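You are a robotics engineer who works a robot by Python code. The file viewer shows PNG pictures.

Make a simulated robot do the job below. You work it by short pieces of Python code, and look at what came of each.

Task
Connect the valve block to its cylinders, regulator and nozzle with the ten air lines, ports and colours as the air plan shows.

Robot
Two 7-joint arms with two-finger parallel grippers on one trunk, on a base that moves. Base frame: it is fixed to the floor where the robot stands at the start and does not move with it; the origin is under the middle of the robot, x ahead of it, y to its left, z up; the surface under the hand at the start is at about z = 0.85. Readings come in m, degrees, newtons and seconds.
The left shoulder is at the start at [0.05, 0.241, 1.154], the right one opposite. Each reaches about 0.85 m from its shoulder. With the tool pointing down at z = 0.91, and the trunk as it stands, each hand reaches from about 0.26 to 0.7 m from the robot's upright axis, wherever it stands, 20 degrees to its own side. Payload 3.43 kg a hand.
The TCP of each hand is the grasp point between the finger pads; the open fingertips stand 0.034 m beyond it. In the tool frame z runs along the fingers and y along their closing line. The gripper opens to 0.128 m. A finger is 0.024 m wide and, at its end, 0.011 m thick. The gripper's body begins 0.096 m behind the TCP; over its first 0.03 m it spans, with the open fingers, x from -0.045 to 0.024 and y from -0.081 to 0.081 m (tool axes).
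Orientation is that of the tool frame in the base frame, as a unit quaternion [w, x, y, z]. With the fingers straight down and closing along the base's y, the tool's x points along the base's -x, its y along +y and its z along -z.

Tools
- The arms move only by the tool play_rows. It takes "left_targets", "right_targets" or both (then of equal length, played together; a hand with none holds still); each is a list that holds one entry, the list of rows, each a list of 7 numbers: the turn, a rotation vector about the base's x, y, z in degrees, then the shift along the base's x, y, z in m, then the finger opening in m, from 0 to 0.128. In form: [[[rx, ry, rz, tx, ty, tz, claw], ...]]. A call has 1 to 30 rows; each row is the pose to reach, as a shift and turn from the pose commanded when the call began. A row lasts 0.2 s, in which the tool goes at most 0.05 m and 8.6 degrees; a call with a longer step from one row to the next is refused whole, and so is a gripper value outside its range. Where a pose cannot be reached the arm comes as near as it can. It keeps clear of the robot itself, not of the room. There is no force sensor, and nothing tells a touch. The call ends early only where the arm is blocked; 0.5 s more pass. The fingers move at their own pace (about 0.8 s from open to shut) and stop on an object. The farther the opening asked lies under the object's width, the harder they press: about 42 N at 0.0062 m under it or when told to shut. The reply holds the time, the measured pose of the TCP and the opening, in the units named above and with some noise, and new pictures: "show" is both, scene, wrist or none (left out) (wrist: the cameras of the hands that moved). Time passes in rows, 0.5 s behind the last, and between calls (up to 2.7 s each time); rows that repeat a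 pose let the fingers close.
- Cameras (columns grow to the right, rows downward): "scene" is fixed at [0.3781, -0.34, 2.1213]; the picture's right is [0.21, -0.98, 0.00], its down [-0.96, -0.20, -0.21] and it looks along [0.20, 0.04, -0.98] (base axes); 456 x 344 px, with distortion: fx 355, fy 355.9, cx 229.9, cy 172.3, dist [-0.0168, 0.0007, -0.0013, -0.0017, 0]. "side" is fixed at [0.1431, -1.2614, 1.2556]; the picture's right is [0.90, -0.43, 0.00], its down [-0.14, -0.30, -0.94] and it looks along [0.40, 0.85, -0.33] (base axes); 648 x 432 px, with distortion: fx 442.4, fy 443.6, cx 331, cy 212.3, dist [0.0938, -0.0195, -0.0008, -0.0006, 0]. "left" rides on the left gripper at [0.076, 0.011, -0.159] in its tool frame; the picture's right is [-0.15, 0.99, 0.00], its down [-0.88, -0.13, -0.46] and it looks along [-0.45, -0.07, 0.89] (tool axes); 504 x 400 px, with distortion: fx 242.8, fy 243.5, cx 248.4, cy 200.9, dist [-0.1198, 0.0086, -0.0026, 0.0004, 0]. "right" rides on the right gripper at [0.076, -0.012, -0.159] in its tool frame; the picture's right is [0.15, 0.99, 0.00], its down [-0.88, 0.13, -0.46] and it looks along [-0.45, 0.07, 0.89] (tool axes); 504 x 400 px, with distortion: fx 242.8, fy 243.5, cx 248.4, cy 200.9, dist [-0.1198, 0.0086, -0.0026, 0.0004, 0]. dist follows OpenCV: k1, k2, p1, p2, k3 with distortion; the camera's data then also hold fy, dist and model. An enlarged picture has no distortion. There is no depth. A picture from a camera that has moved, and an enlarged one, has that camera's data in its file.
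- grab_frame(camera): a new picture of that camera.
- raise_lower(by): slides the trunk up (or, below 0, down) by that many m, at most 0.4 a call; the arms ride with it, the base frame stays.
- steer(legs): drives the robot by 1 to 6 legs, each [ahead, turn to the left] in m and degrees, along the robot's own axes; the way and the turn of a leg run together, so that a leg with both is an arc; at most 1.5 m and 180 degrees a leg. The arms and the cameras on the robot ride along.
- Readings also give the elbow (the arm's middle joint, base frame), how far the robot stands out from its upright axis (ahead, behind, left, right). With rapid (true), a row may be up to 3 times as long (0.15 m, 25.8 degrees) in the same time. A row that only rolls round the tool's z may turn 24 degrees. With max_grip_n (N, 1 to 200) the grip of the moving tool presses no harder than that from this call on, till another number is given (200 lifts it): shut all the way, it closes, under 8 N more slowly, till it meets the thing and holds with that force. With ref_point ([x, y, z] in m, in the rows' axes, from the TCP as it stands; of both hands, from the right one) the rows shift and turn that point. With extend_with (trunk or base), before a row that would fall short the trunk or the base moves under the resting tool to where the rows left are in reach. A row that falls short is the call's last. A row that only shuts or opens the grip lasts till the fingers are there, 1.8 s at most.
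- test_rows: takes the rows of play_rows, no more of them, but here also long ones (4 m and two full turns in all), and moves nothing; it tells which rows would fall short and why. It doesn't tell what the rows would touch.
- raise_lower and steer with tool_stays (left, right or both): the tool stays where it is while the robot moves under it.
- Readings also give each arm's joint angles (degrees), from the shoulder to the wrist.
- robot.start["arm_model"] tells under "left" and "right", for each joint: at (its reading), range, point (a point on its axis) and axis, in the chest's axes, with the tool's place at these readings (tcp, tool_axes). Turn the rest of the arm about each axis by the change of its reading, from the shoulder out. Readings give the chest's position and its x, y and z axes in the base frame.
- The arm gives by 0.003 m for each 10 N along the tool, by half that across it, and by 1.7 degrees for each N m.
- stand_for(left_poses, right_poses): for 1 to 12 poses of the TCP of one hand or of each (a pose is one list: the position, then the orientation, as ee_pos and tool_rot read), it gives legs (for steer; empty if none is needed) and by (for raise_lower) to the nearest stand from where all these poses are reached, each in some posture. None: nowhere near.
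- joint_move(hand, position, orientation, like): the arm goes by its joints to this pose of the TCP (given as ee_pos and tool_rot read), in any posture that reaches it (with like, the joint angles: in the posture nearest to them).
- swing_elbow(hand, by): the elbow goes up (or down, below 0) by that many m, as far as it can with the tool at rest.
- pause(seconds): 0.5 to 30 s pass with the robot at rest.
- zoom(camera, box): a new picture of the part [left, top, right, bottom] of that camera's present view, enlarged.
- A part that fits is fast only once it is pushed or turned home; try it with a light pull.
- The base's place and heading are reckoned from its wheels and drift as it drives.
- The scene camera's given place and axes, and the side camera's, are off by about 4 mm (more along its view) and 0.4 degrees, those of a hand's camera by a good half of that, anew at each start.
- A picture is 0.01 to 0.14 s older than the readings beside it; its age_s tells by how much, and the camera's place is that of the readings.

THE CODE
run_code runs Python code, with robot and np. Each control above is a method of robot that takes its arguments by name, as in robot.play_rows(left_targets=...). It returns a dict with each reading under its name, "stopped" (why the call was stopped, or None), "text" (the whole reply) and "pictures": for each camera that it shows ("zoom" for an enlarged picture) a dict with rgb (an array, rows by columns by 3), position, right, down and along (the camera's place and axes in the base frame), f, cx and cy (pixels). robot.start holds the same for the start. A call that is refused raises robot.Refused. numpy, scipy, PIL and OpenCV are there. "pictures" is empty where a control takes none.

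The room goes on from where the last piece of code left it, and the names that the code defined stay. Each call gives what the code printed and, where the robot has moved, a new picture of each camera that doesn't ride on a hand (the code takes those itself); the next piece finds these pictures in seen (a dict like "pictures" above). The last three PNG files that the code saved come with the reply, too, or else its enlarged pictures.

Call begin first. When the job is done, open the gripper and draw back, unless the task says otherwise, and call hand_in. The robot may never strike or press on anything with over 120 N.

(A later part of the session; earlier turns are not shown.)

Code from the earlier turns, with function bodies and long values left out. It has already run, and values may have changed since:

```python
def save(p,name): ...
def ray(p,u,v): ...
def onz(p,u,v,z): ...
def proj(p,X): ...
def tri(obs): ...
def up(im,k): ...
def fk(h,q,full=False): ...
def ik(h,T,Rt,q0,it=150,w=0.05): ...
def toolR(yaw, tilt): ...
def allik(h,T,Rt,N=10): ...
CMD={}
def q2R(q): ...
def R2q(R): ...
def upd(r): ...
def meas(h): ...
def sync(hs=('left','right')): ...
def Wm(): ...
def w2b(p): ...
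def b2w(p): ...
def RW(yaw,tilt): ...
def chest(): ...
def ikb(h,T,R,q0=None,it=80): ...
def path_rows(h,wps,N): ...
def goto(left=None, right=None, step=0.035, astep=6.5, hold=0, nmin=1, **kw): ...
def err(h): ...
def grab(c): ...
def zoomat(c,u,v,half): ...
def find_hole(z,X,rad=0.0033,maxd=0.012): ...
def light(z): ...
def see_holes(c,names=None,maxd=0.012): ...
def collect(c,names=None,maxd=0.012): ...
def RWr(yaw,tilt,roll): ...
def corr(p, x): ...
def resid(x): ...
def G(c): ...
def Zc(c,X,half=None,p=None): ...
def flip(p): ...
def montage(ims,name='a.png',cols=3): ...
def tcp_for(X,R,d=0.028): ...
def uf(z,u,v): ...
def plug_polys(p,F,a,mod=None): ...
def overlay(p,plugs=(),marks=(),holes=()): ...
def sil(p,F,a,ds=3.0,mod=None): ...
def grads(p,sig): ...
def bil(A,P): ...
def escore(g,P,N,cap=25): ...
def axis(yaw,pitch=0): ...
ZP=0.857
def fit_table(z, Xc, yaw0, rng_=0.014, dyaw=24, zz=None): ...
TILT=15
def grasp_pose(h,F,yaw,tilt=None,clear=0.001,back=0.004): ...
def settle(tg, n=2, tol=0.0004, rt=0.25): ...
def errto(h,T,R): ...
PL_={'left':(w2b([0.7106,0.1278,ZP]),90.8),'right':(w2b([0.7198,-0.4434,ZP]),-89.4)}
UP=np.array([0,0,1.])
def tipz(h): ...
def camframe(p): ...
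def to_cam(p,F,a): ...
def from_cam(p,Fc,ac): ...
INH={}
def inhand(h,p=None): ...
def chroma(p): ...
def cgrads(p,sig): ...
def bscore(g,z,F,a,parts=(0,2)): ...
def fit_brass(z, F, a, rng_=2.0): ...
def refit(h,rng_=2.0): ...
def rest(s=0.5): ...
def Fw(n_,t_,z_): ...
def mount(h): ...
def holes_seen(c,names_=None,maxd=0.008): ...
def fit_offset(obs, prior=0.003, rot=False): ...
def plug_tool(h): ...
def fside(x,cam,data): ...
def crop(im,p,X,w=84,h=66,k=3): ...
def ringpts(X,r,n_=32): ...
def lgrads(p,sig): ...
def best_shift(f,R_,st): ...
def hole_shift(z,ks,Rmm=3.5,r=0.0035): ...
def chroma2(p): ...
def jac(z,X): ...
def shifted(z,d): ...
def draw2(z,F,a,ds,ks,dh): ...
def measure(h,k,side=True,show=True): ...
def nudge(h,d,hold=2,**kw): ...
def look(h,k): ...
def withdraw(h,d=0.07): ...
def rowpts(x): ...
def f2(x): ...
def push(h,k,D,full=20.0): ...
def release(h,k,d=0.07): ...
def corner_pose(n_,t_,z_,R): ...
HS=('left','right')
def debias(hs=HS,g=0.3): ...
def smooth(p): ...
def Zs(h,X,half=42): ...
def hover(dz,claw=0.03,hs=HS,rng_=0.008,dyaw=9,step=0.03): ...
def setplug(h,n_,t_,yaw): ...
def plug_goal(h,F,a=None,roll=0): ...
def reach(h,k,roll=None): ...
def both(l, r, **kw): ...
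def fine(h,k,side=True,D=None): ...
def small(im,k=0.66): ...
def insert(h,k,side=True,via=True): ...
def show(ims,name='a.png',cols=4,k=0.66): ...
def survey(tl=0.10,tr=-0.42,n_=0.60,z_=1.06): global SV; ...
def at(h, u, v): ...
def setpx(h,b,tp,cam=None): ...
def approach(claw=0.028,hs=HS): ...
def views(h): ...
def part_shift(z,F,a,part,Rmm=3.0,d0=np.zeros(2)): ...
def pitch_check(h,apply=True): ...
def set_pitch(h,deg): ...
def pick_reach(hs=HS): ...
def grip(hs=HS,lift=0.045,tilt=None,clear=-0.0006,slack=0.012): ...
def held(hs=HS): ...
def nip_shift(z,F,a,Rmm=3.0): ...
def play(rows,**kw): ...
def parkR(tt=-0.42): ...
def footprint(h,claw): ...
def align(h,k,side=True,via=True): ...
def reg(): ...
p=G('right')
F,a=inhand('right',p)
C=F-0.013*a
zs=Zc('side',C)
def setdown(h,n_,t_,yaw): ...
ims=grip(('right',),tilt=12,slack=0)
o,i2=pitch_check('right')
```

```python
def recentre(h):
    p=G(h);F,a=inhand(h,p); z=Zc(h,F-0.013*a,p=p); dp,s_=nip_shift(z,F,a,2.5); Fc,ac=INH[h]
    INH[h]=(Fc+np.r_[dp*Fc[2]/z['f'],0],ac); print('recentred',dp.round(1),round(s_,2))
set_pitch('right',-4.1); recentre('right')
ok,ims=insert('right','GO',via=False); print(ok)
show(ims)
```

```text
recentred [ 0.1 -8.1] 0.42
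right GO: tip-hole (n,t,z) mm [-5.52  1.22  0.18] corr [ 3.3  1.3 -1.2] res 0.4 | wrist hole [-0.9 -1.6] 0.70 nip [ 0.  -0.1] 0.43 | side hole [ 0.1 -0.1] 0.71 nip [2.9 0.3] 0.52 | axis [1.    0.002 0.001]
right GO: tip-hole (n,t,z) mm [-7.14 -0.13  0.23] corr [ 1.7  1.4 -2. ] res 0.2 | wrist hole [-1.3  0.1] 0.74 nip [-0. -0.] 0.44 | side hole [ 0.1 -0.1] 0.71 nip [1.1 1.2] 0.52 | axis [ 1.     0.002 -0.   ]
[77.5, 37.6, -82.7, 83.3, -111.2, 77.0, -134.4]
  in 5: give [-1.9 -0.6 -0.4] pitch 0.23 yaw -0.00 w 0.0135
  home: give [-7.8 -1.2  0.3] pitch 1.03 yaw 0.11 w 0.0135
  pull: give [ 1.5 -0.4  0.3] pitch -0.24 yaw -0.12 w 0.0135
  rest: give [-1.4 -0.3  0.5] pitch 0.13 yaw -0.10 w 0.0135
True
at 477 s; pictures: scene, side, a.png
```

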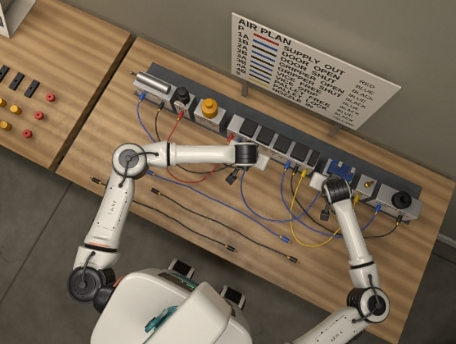

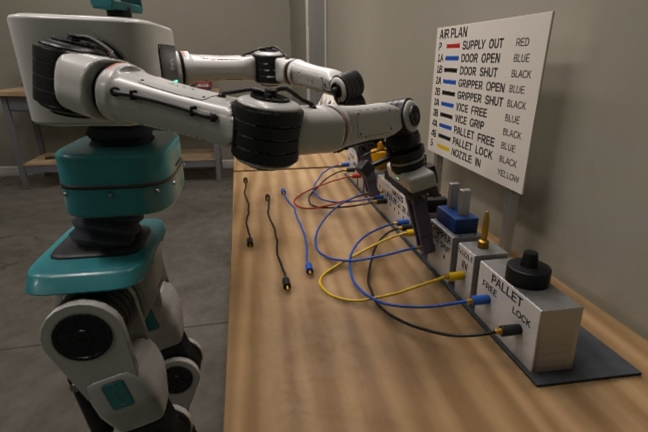

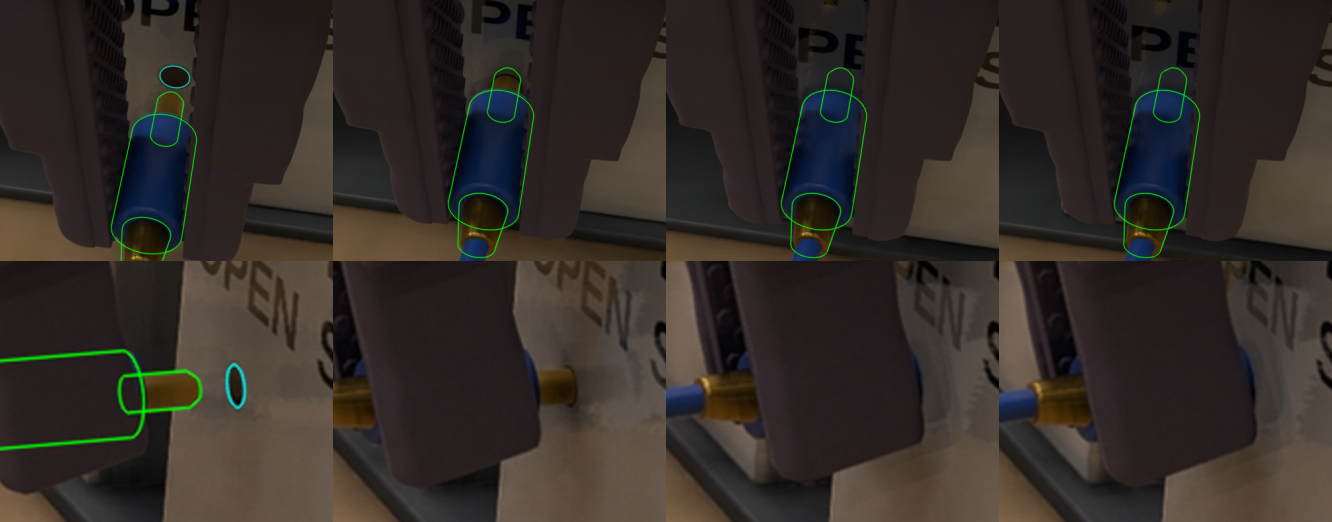

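```python
def parkR(tt=-0.50): goto(right=(Fw(0.56,tt,1.08),RW(-25,TILT),0.03),hold=2); debias(['right'])
release('right','GO'); parkR()
ok,ims=insert('left','2A'); print(ok)
show(ims)
```

```text
left 2A: tip-hole (n,t,z) mm [-7.48 -0.07 -0.1 ] corr [-0.1  0.7 -0.8] res 0.0 | wrist hole [-1.1  0.8] 0.75 nip [-0.5  0.1] 0.46 | side hole [-0.  0.] 0.66 nip [-0.4  0.6] 0.52 | axis [1.    0.005 0.003]
[87.9, 13.9, -98.7, 72.2, -102.6, 73.1, -117.3]
  in 5: give [-0.7  0.5 -0.4] pitch 0.23 yaw -0.12 w 0.0133
  home: give [-7.4  0.7  1.1] pitch 0.99 yaw -0.15 w 0.0133
  pull: give [ 2.7 -0.   0.6] pitch -0.21 yaw -0.21 w 0.0133
  rest: give [-0.2 -0.2  0.9] pitch 0.26 yaw -0.09 w 0.0133
True
at 492 s; pictures: scene, side, a.png
```

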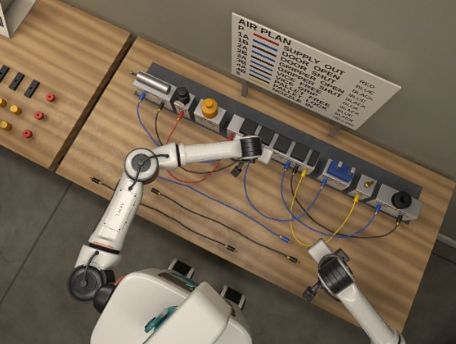

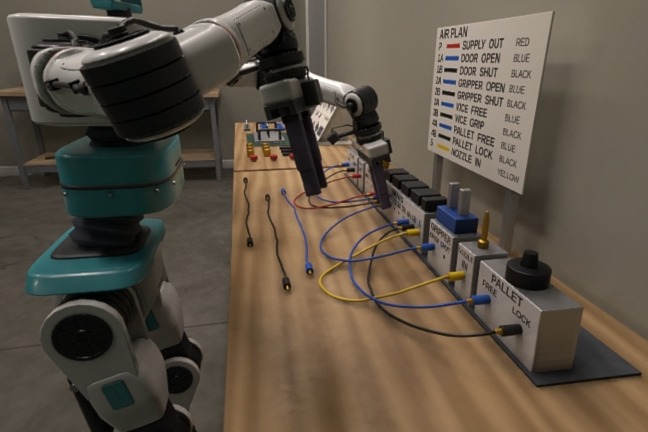

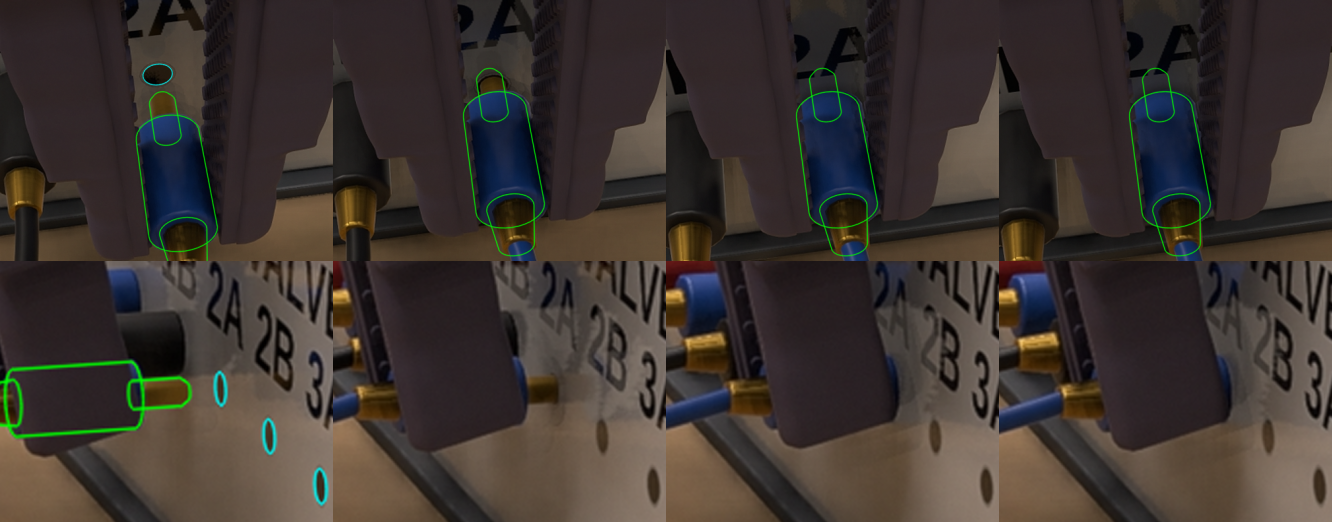

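```python
release('left','2A')
goto(left=(Fw(0.60,0.02,1.03),RW(40,TILT),0.027),right=(Fw(0.55,-0.46,1.03),RW(-45,TILT),0.027),hold=2); debias()
setpx('left',(334,275),(307,274));setpx('right',(1141,275),(1169,274))
pick_reach()
ims=approach(0.026)
montage([footprint(h,0.026) for h in HS])
```

```text
left [0.5148 0.0917 0.857 ] 90
right [ 0.517  -0.4531  0.857 ] -90
pick reach left 0 [  80.   61. -102.  128. -112.   91.  -19.] 0.0 16
pick reach left 0.08 [  98.   63. -104.  132.  -98.   96.  -20.] 0.0 12
pick reach right 0 [  87.   45. -109.  125. -107.   89.   -7.] 0.0 19
pick reach right 0.08 [ 102.   45. -109.  129.  -92.   91.   -9.] 0.0 15
left plug [0.5139 0.1055 0.857 ] 88.9 score 0.47 moved [-0.8  0.7  0. ] err [-0.4 -1.  -0.1]
right plug [ 0.5186 -0.4678  0.857 ] -89.5 score 0.38 moved [ 1.6 -1.7  0. ] err [-0.  -0.4  0.2]
left plug [0.5139 0.1052 0.857 ] 89.1 score 0.42 moved [-0.  -0.3  0. ] err [ 0.5  0.2 -0. ]
right plug [ 0.5195 -0.467   0.857 ] -89.5 score 0.33 moved [0.9 0.8 0. ] err [-0.   0.5 -0.9]
[[86.8, 61.6, -105.5, 130.0, -108.2, 91.3, -19.8], [78.9, 47.1, -96.4, 126.5, -107.5, 97.6, -10.4]]
at 500 s; pictures: scene, side, a.png
```

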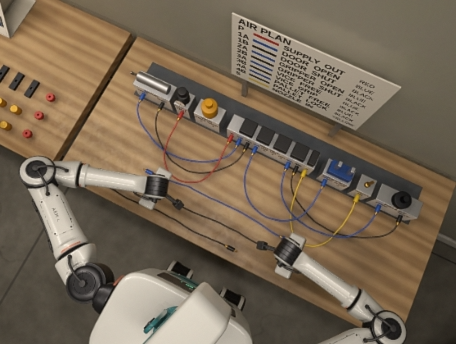

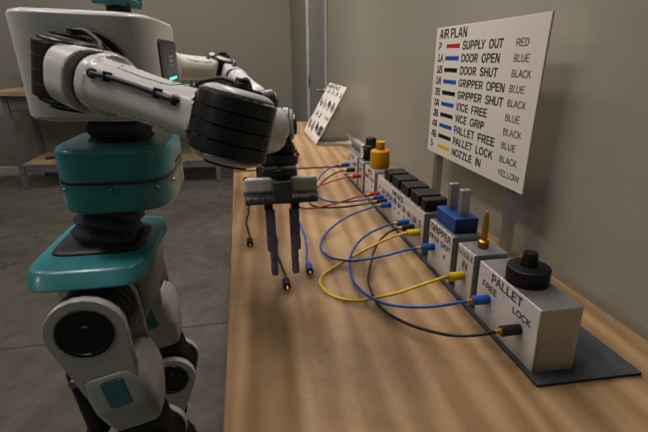

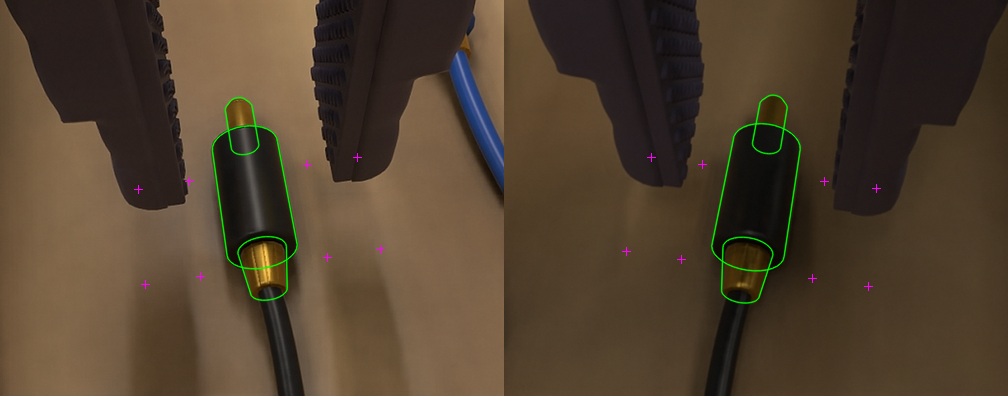

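```python
ims=grip(lift=0.04,tilt=13)
montage(ims)
```

```text
left at grip [-0.0163  0.0003  0.0327] [-0.9744  0.0041  0.2249] 0.4 tipz 0.8506 err [1.1 0.8 1.2]
right at grip [-0.0148  0.0007  0.0324] [-0.9743  0.0084  0.2249] 0.3 tipz 0.8503 err [-0.2  0.1  0.9]
left width 0.0135 nipple shift px [-3.4  1.4]
right width 0.0134 nipple shift px [-1.7  0.9]
at 507 s; pictures: scene, side, a.png
```

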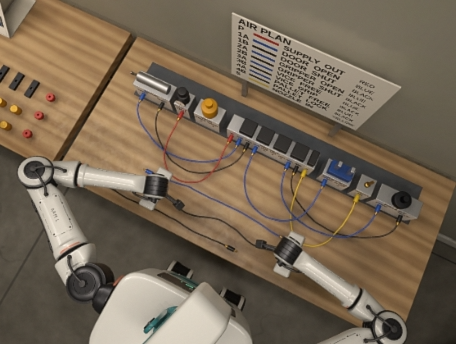

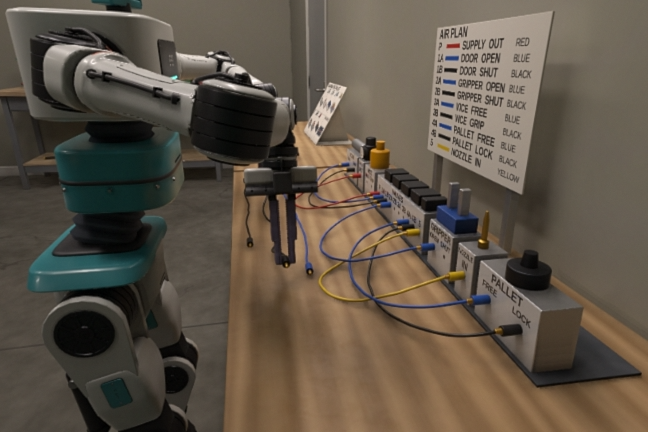

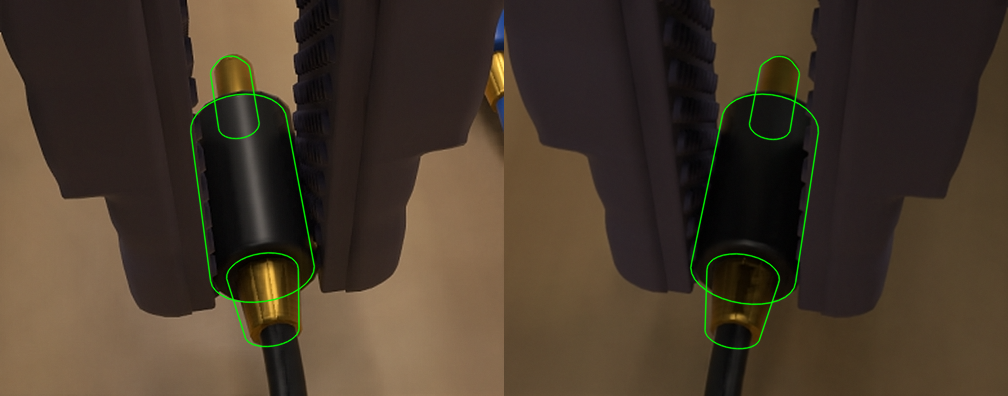

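```python
both((0.56,0.085,0.98,75),(0.565,-0.455,0.98,-75),step=0.012)
both((0.67,-0.05,1.02,50),(0.67,-0.53,1.02,-50))
both((0.76,-0.16,0.99,15),(0.76,-0.51,0.99,-15))
both((0.78,-0.197,0.935,0),(0.78,-0.481,0.935,0),hold=2); debias()
hi=held()
ok,ims=insert('right','GS'); print(ok)
show(ims+hi)
```

```text
left width 0.0135 nipple shift px [-2.5  0.7]
right width 0.0134 nipple shift px [-2.5  0.3]
right GS: tip-hole (n,t,z) mm [-6.56  1.14  0.31] corr [ 1.5  0.7 -0.4] res 0.4 | wrist hole [-0.8 -0.9] 0.70 nip [-0.3  0.1] 0.47 | side hole [ 0.2 -0. ] 0.62 nip [1.3 0. ] 0.54 | axis [ 1.     0.002 -0.   ]
right GS: tip-hole (n,t,z) mm [-6.86  0.05 -0.02] corr [ 1.7  1.1 -0.2] res 0.3 | wrist hole [-1.2 -1.1] 0.82 nip [-0.3  0.1] 0.47 | side hole [ 0.2 -0.1] 0.63 nip [ 1.3 -0.4] 0.55 | axis [ 1.     0.002 -0.   ]
[81.2, 41.2, -89.0, 78.6, -103.4, 73.6, -141.8]
  in 5: give [-1.1 -1.1 -1. ] pitch 0.37 yaw 0.02 w 0.0134
  home: give [-7.5  0.2  0.5] pitch 1.25 yaw 0.11 w 0.0134
  pull: give [ 2.1 -0.6 -0.5] pitch -0.24 yaw -0.01 w 0.0134
  rest: give [-0.8 -0.6 -0.3] pitch 0.34 yaw 0.11 w 0.0134
True
at 526 s; pictures: scene, side, a.png
```

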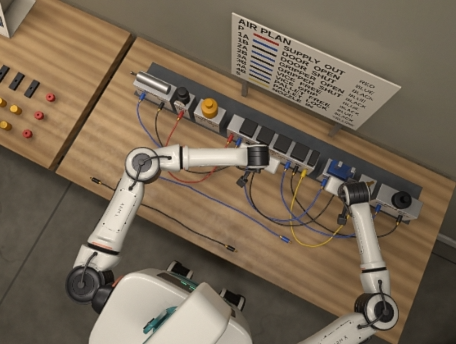

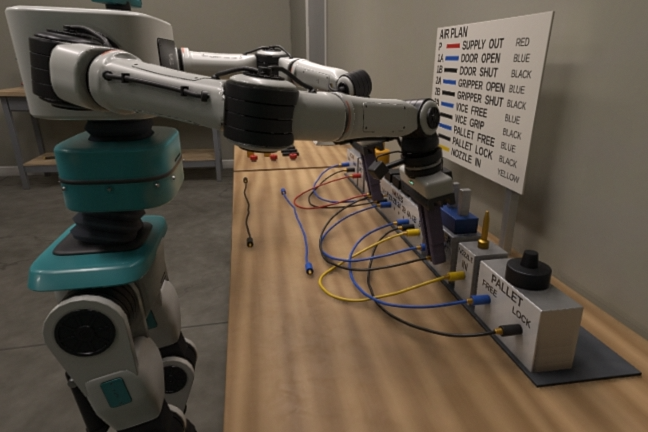

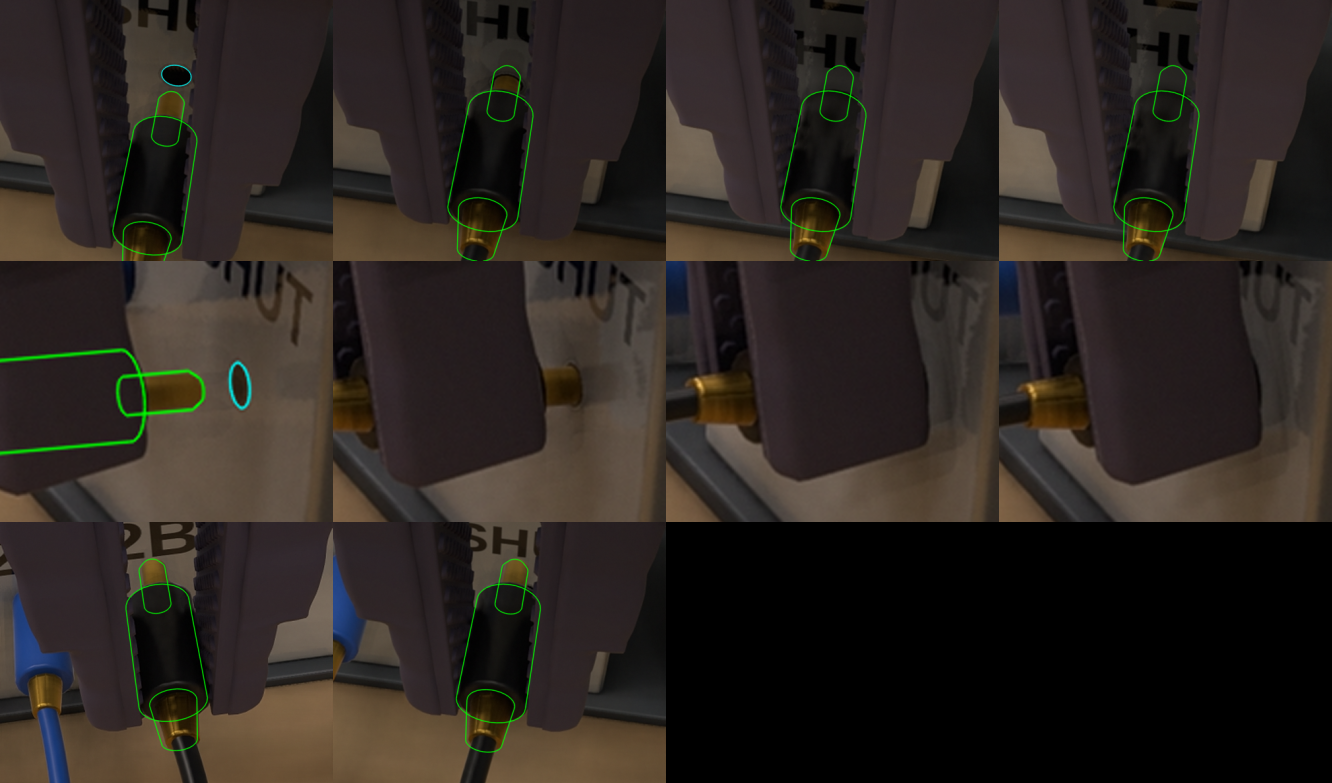

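```python
release('right','GS'); parkR()
ok,ims=insert('left','2B'); print(ok)
show(ims)
```

```text
left 2B: tip-hole (n,t,z) mm [-6.64  0.86  0.71] corr [-0.2  1.1 -1. ] res 0.4 | wrist hole [-1.5  1.2] 0.72 nip [-0.5  0.2] 0.49 | side hole [-0.  0.] 0.64 nip [-0.8  0.8] 0.54 | axis [ 1.    -0.001  0.001]
left 2B: tip-hole (n,t,z) mm [-7.06 -0.51  0.67] corr [-0.5  0.2 -1. ] res 0.4 | wrist hole [-0.5  1.2] 0.72 nip [-0.5  0.2] 0.48 | side hole [-0.   0.1] 0.63 nip [-0.8  1.2] 0.54 | axis [ 1.    -0.002 -0.001]
left 2B: tip-hole (n,t,z) mm [-6.95 -0.25 -0.36] corr [-0.   2.1 -0.9] res 0.1 | wrist hole [-2.5  1.1] 0.71 nip [-0.5  0.2] 0.48 | side hole [-0.  0.] 0.62 nip [-0.8  0.3] 0.55 | axis [ 1.    -0.     0.001]
[87.0, 7.1, -97.5, 64.0, -100.6, 75.0, -119.9]
  in 5: give [-1.5 -0.   2.3] pitch 0.46 yaw 0.12 w 0.0135
  home: give [-7.1 -0.1  1.7] pitch 0.82 yaw 0.02 w 0.0135
  pull: give [ 3.4 -1.   0.3] pitch -0.13 yaw 0.10 w 0.0135
  rest: give [ 0.6 -1.   0.5] pitch 0.10 yaw -0.01 w 0.0135
True
at 544 s; pictures: scene, side, a.png
```

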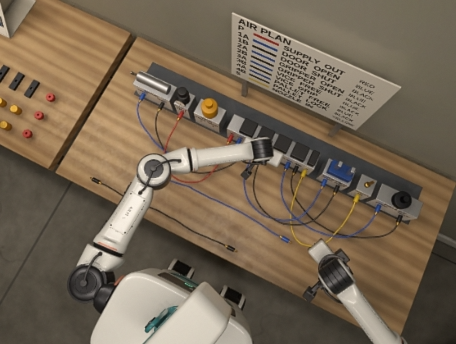

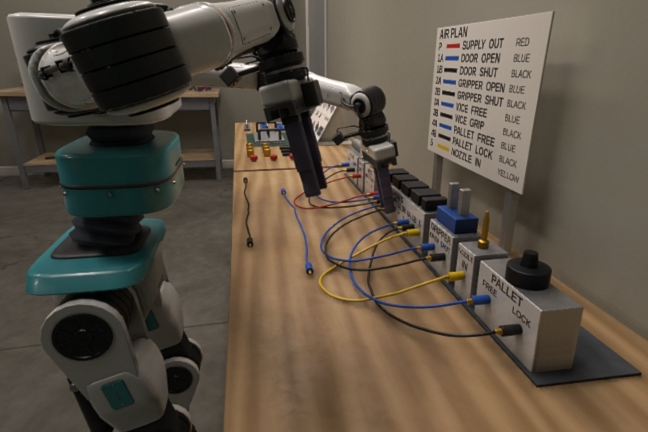

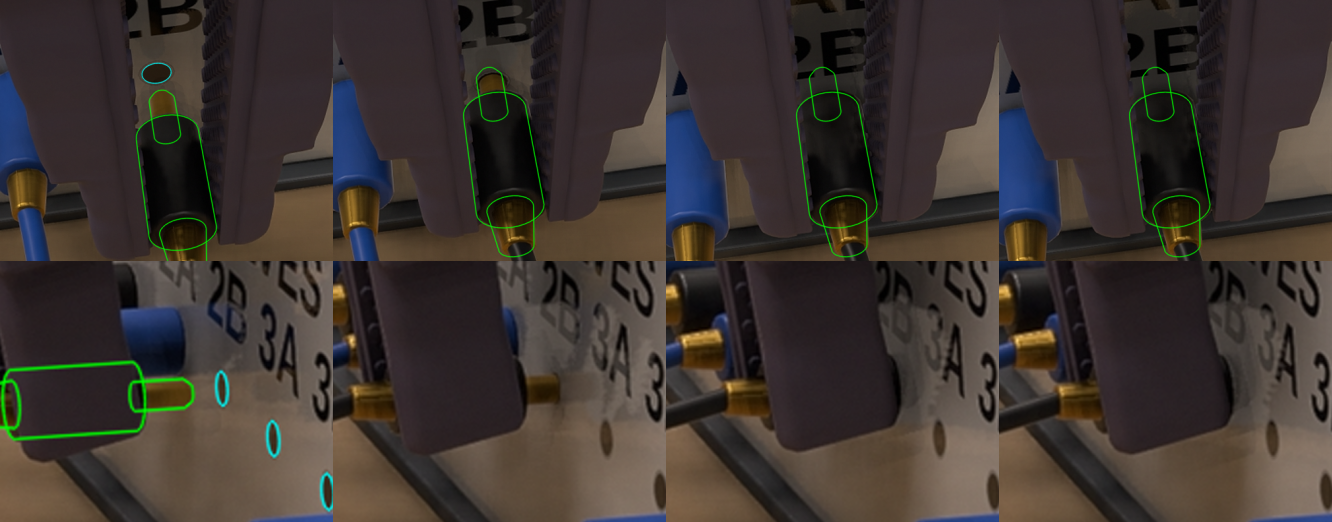

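```python
release('left','2B')
goto(left=(Fw(0.62,0.05,1.03),RW(40,TILT),0.027),right=(Fw(0.57,-0.42,1.03),RW(-45,TILT),0.027),hold=2); debias()
setpx('left',(285,215),(260,214));setpx('right',(1082,220),(1110,221))
pick_reach()
ims=approach(0.026)
montage([footprint(h,0.026) for h in HS])
```

```text
left [0.5668 0.1439 0.857 ] 90
right [ 0.5663 -0.4002  0.857 ] -93
pick reach left 0 [  79.   65.  -98.  117. -111.   89.  -34.] 0.0 26
pick reach left 0.08 [  95.   66. -101.  120. -100.   96.  -35.] 0.0 19
pick reach right 0 [  90.   32. -109.  111.  -99.   87.   -7.] 0.0 28
pick reach right 0.08 [ 103.   32. -110.  114.  -87.   89.   -8.] 0.0 26
left plug [0.566  0.1576 0.857 ] 90.1 score 0.56 moved [-0.8  0.7  0. ] err [ 0.3  0.6 -0.5]
right plug [ 0.5678 -0.4145  0.857 ] -92.7 score 0.5 moved [ 2.1 -1.3  0. ] err [ 0.2  0.3 -0. ]
left plug [0.566  0.1576 0.857 ] 90.0 score 0.53 moved [ 0. -0.  0.] err [-0.5 -0.  -0.7]
right plug [ 0.5677 -0.4136  0.857 ] -92.8 score 0.45 moved [-0.1  0.9  0. ] err [-0.   0.3  0.3]
[[85.8, 65.5, -101.8, 118.4, -107.8, 89.5, -34.2], [85.0, 33.5, -100.3, 111.6, -101.0, 94.3, -8.8]]
at 552 s; pictures: scene, side, a.png
```

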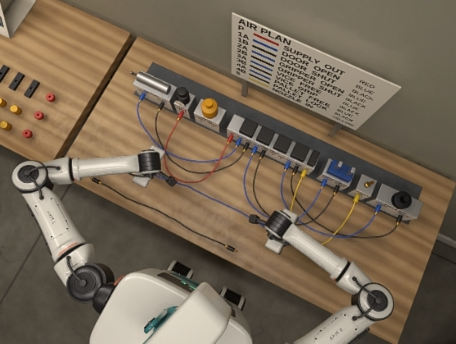

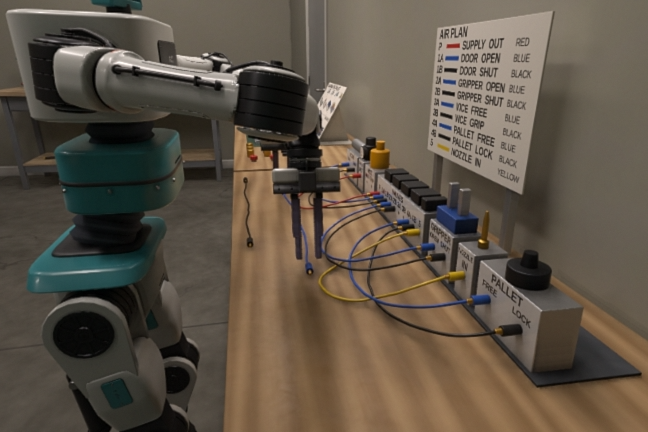

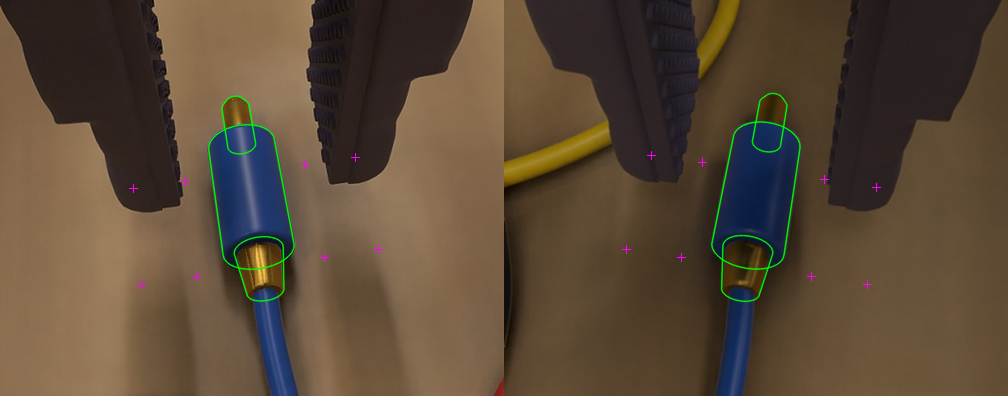

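```python
goto(right=(None,None,0.022),hold=2)
ims=grip(lift=0.04,tilt=13)
montage(ims)
```

```text
left at grip [-0.0168  0.0003  0.0328] [-0.9744  0.0004  0.225 ] 0.5 tipz 0.8501 err [-1.5 -1.8  0.7]
right at grip [-0.0155  0.0018  0.0326] [-0.9744  0.0033  0.2249] 0.47 tipz 0.8501 err [-0.5  0.5  0.7]
left width 0.0135 nipple shift px [-3.5 -1.6]
right width 0.0137 nipple shift px [-1.1  0. ]
at 560 s; pictures: scene, side, a.png
```

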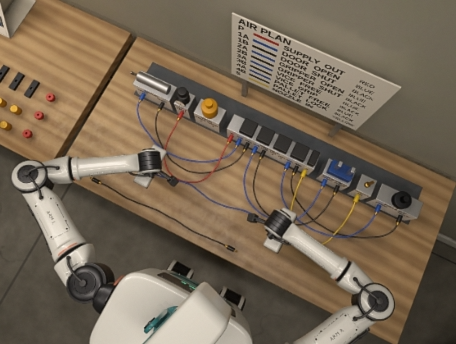

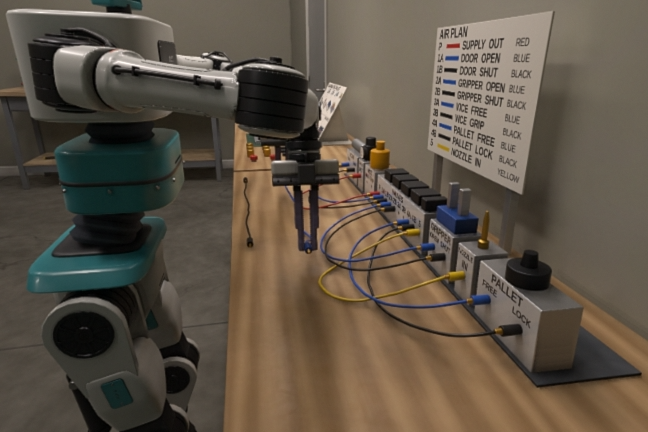

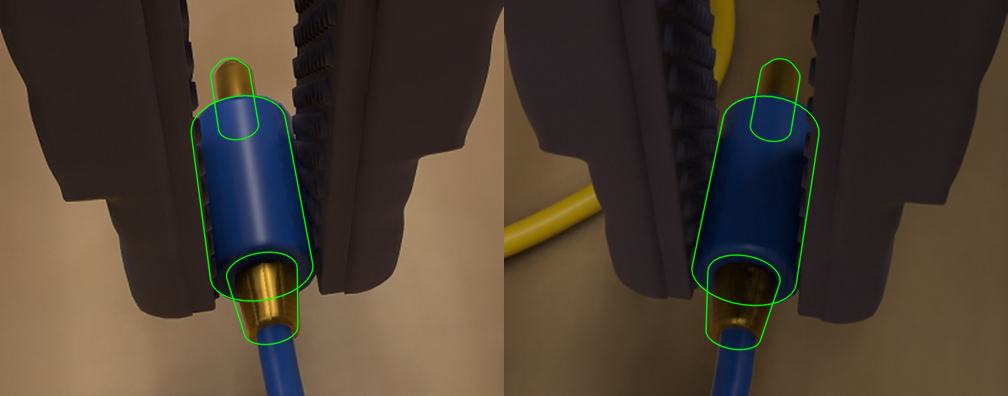

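```python
both((0.57,0.14,0.98,75),(0.57,-0.40,0.98,-75),step=0.012)
both((0.67,0.14,1.02,50),(0.67,-0.34,1.02,-50))
both((0.76,0.09,0.99,15),(0.76,-0.26,0.99,-15))
both((0.78,0.055,0.935,0),(0.78,-0.229,0.935,0),hold=2); debias()
hi=held(); reach('right','3A'); reach('left','VF')
ok,ims=insert('right','3A'); print(ok)
show(ims+hi)
```

```text
left width 0.0135 nipple shift px [-2.6 -2.4]
right width 0.0137 nipple shift px [-2.  -1.4]
reach right 3A None [  86.    0.  -97.   49.  -99.   73. -129.] 0.0 23
reach left VF None [  85.   39.  -95.   72.  -99.   70. -144.] 0.0 28
right 3A: tip-hole (n,t,z) mm [-6.97 -0.83  0.47] corr [ 2.   0.  -2.8] res 0.2 | wrist hole [-0.2  0.5] 0.72 nip [-0.3 -0. ] 0.48 | side hole [-0.   0.1] 0.62 nip [1.8 2.8] 0.53 | axis [ 1.    -0.    -0.002]
right 3A: tip-hole (n,t,z) mm [-6.62  0.44  0.41] corr [ 1.9  0.4 -1.4] res 0.3 | wrist hole [-0.5 -0.5] 0.66 nip [-0.3 -0. ] 0.47 | side hole [-0.  0.] 0.63 nip [1.7 1.3] 0.53 | axis [ 1.     0.001 -0.001]
right 3A: tip-hole (n,t,z) mm [-6.61  0.37 -0.65] corr [ 1.6 -0.4 -1.4] res 0.1 | wrist hole [ 0.2 -0.2] 0.65 nip [-0.3 -0. ] 0.48 | side hole [-0.   0.1] 0.61 nip [1.6 1.5] 0.54 | axis [ 1.    -0.001 -0.001]
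right 3A: tip-hole (n,t,z) mm [-6.04 -0.37  0.25] corr [ 2.1  0.6 -0.2] res 0.1 | wrist hole [-0.6 -1.5] 0.71 nip [-0.2 -0. ] 0.47 | side hole [-0.  0.] 0.62 nip [ 1.9 -0.1] 0.53 | axis [ 1.     0.001 -0.002]
[84.7, 5.0, -94.9, 61.3, -103.0, 75.6, -122.3]
  in 5: give [-3.1  0.7 -0.7] pitch 0.21 yaw -0.13 w 0.0137
  home: give [-6.7  1.3 -0.2] pitch 0.89 yaw -0.25 w 0.0137
  pull: give [ 2.4  0.6 -0.2] pitch -0.49 yaw -0.26 w 0.0137
  rest: give [-0.6  0.7  0.1] pitch 0.06 yaw -0.17 w 0.0137
True
at 581 s; pictures: scene, side, a.png
```

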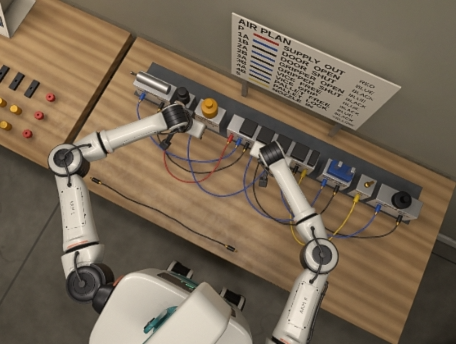

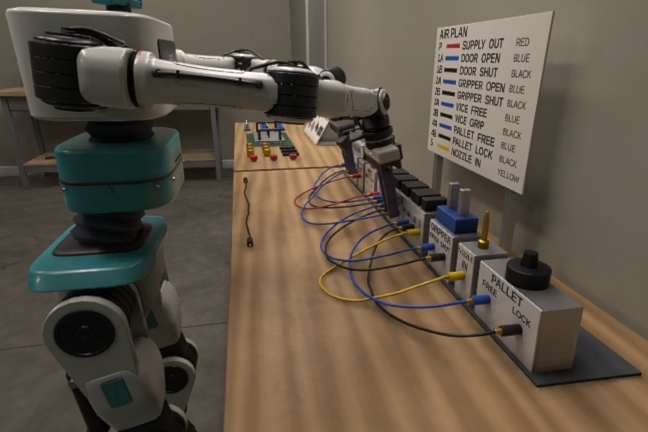

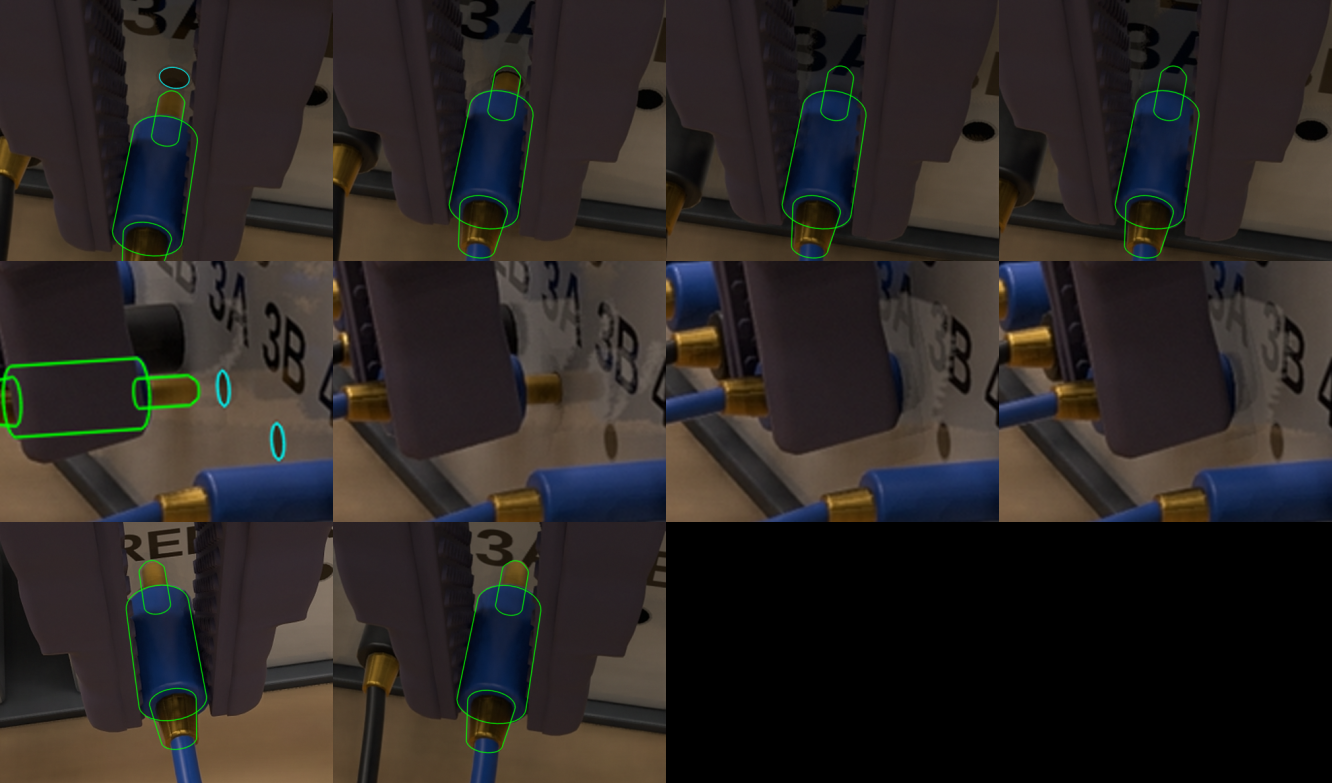

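```python
release('right','3A'); parkR(-0.45)
ok,ims=insert('left','VF'); print(ok)
show(ims)
```

```text
left VF: tip-hole (n,t,z) mm [-6.45 -0.69 -0.07] corr [ 0.6  0.1 -2.1] res 0.3 | wrist hole [-0.5  0.6] 0.73 nip [-0.5 -0.4] 0.47 | side hole [-0.2  0.3] 0.61 nip [0.5 2.3] 0.52 | axis [1.    0.005 0.001]
left VF: tip-hole (n,t,z) mm [-6.87  0.24 -0.21] corr [ 0.6  0.6 -1.5] res 0.3 | wrist hole [-1.1  0.3] 0.73 nip [-0.5 -0.4] 0.47 | side hole [-0.2  0.3] 0.62 nip [0.3 1.5] 0.52 | axis [1.    0.005 0.001]
[84.2, 43.6, -93.6, 81.0, -101.6, 71.9, -139.1]
  in 5: give [-1.8 -1.5 -0.9] pitch 0.11 yaw -0.00 w 0.0135
  home: give [-6.7 -1.   1.3] pitch 0.95 yaw -0.09 w 0.0135
  pull: give [ 2.5 -0.6  0.5] pitch -0.34 yaw 0.00 w 0.0135
  rest: give [-0.4 -0.7  0.7] pitch 0.04 yaw 0.15 w 0.0135
True
at 597 s; pictures: scene, side, a.png
```

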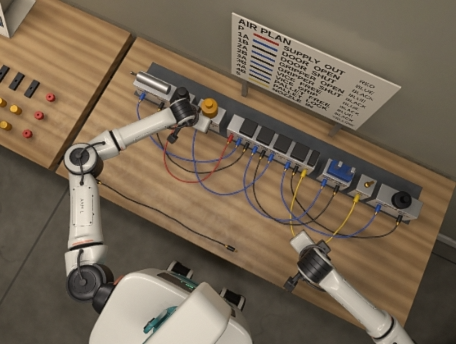

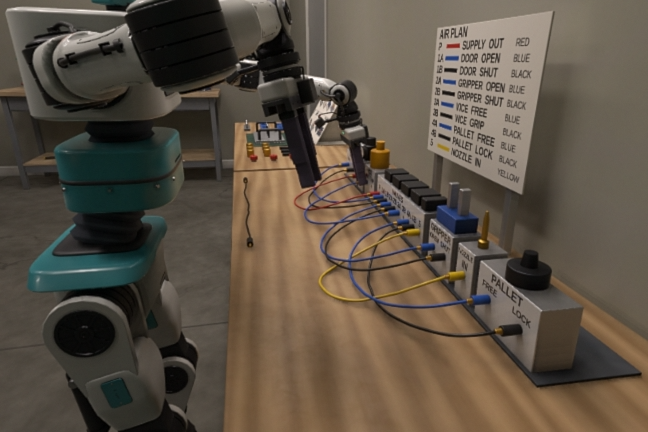

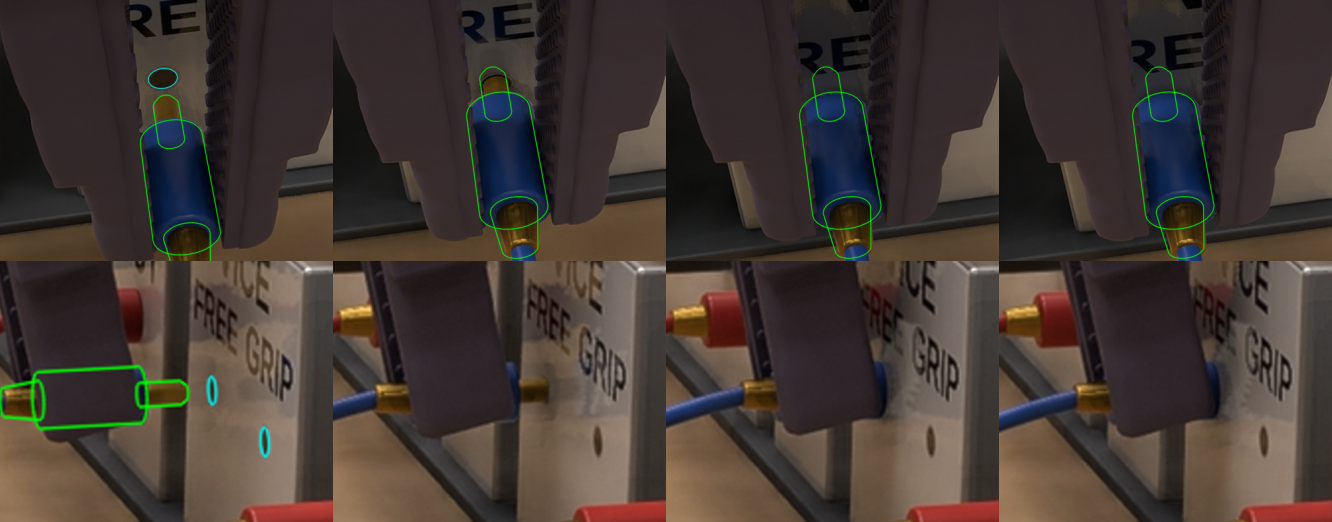

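```python
release('left','VF')
setpx('left',(97,325),(77,321));setpx('right',(891,347),(919,350))
pick_reach()
goto(left=(Fw(0.58,0.22,1.02),RW(45,TILT),0.027),right=(Fw(0.56,-0.30,1.02),RW(-60,TILT),0.027),hold=2); debias()
ims=approach(0.026)
montage([footprint(h,0.026) for h in HS])
```

```text
left [0.4533 0.3041 0.857 ] 91
right [ 0.4558 -0.2444  0.857 ] -90
pick reach left 0 [  45.  102.  -73.  124. -113.   71.  -57.] 0.0 20
pick reach left 0.08 [  49.  108.  -62.  128. -102.   80.  -63.] 0.0 16
pick reach right 0 [  91.    0. -111.  111.  -91.   84.   20.] 0.0 23
pick reach right 0.08 [ 106.    1. -107.  114.  -77.   83.   18.] 0.0 24
left plug [0.4526 0.3148 0.857 ] 90.2 score 0.44 moved [-0.6 -2.3  0. ] err [-0.6 -0.8  0. ]
right plug [ 0.4564 -0.257   0.857 ] -90.2 score 0.32 moved [0.7 0.3 0. ] err [-0.1  1.1  0.8]
left plug [0.4535 0.3152 0.857 ] 89.9 score 0.37 moved [0.9 0.3 0. ] err [ 0.6  1.1 -0.2]
right plug [ 0.4565 -0.2562  0.857 ] -89.6 score 0.26 moved [0.1 0.9 0. ] err [-0.9 -0.8  0.7]
[[83.1, 103.8, -100.4, 126.9, -112.9, 82.1, -61.9], [88.0, 2.8, -102.8, 113.0, -92.0, 92.8, 19.9]]
at 606 s; pictures: scene, side, a.png
```

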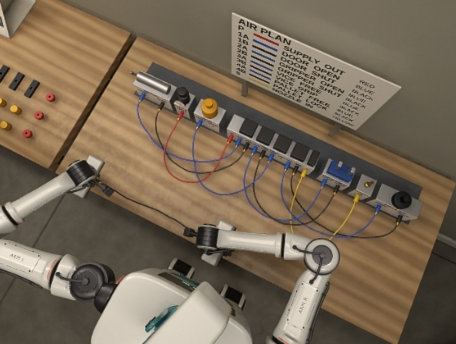

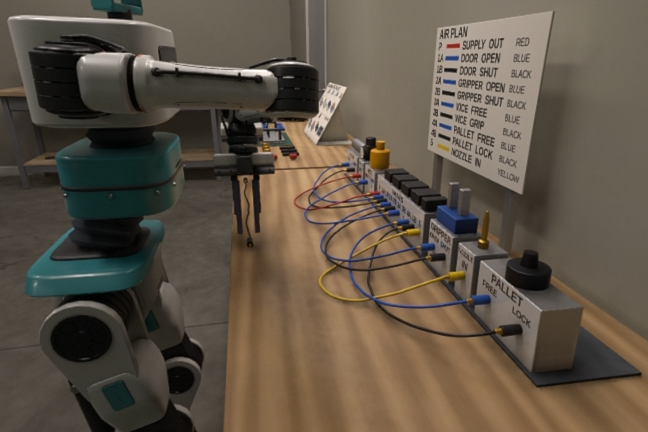

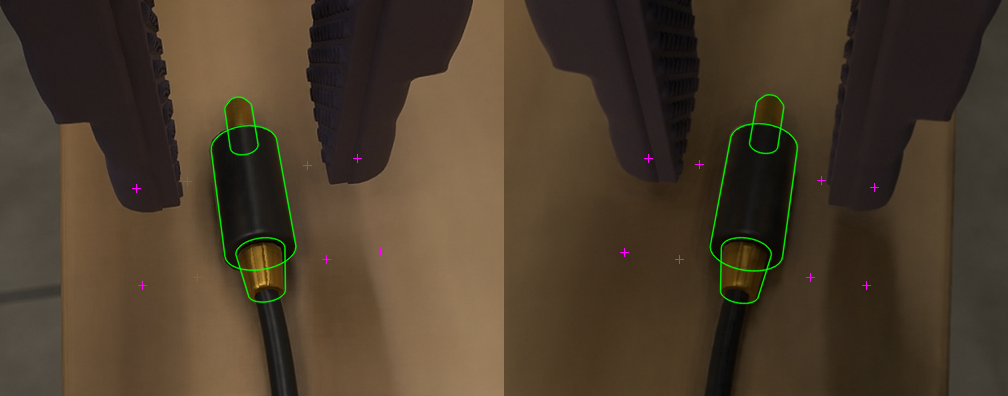

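```python
ims=grip(lift=0.04,tilt=13)
montage(ims)
```

```text
left at grip [-0.0166  0.0009  0.0328] [-0.9744  0.0022  0.225 ] 0.33 tipz 0.85 err [-0.7 -0.3  0.6]
right at grip [-0.0156  0.0017  0.0326] [-0.9743  0.0067  0.2249] 0.28 tipz 0.8492 err [-0.1  0.1 -0.2]
left width 0.0134 nipple shift px [-2.7  2.5]
right width 0.0137 nipple shift px [-3.5  2.1]
at 612 s; pictures: scene, side, a.png
```

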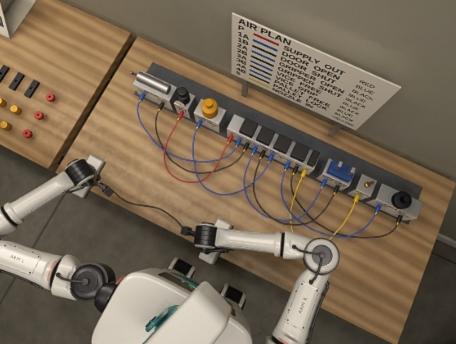

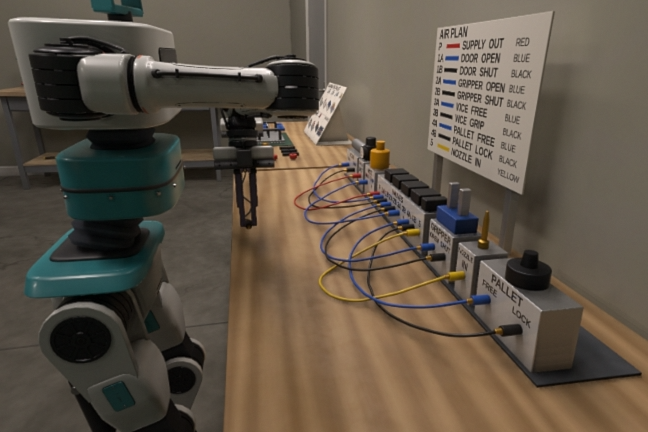

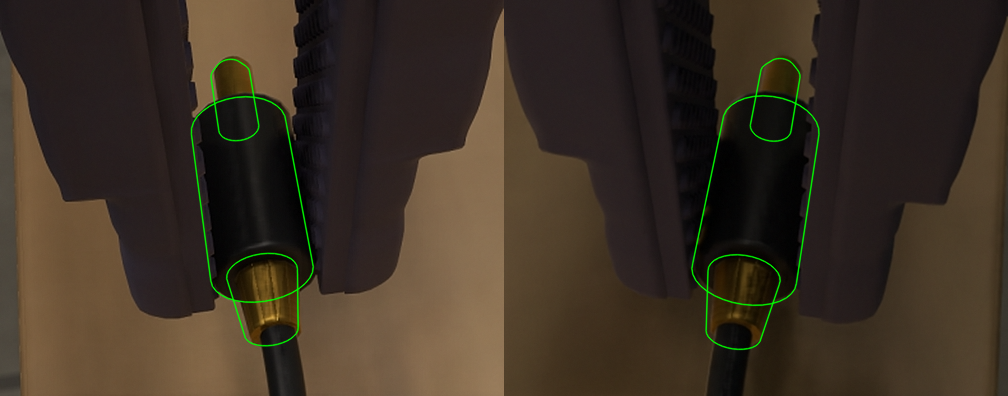

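```python
both((0.53,0.27,0.98,80),(0.53,-0.27,0.98,-80),step=0.012)
both((0.66,0.14,1.02,50),(0.66,-0.34,1.02,-50))
both((0.76,0.045,0.99,15),(0.76,-0.29,0.99,-15))
both((0.78,0.0075,0.935,0),(0.78,-0.261,0.935,0),hold=2); debias()
hi=held(); reach('right','3B'); reach('left','VG')
ok,ims=insert('right','3B'); print(ok)
show(ims+hi)
```

```text
left width 0.0135 nipple shift px [-2.   1.4]
right width 0.0137 nipple shift px [-2.9  1.4]
reach right 3B None [  87.    6.  -98.   56.  -98.   73. -129.] 0.0 29
reach left VG None [  87.   34.  -96.   72.  -99.   71. -138.] 0.0 34
right 3B: tip-hole (n,t,z) mm [-5.64  0.07  0.47] corr [ 2.6 -0.9 -1.3] res 0.2 | wrist hole [ 0.8 -0.6] 0.81 nip [-0.4  0.3] 0.48 | side hole [-0.   0.2] 0.60 nip [2.9 1.7] 0.54 | axis [ 1.     0.003 -0.001]
[86.4, 10.4, -96.2, 66.4, -101.5, 75.2, -122.7]
  in 5: give [-1.2  0.9  1.2] pitch 0.11 yaw -0.00 w 0.0137
  home: give [-7.7  1.7  0.3] pitch 0.82 yaw -0.32 w 0.0136
  pull: give [1.7 1.3 0.4] pitch -0.42 yaw -0.19 w 0.0136
  rest: give [-0.5  1.6  0.4] pitch -0.20 yaw -0.08 w 0.0136
True
at 631 s; pictures: scene, side, a.png
```

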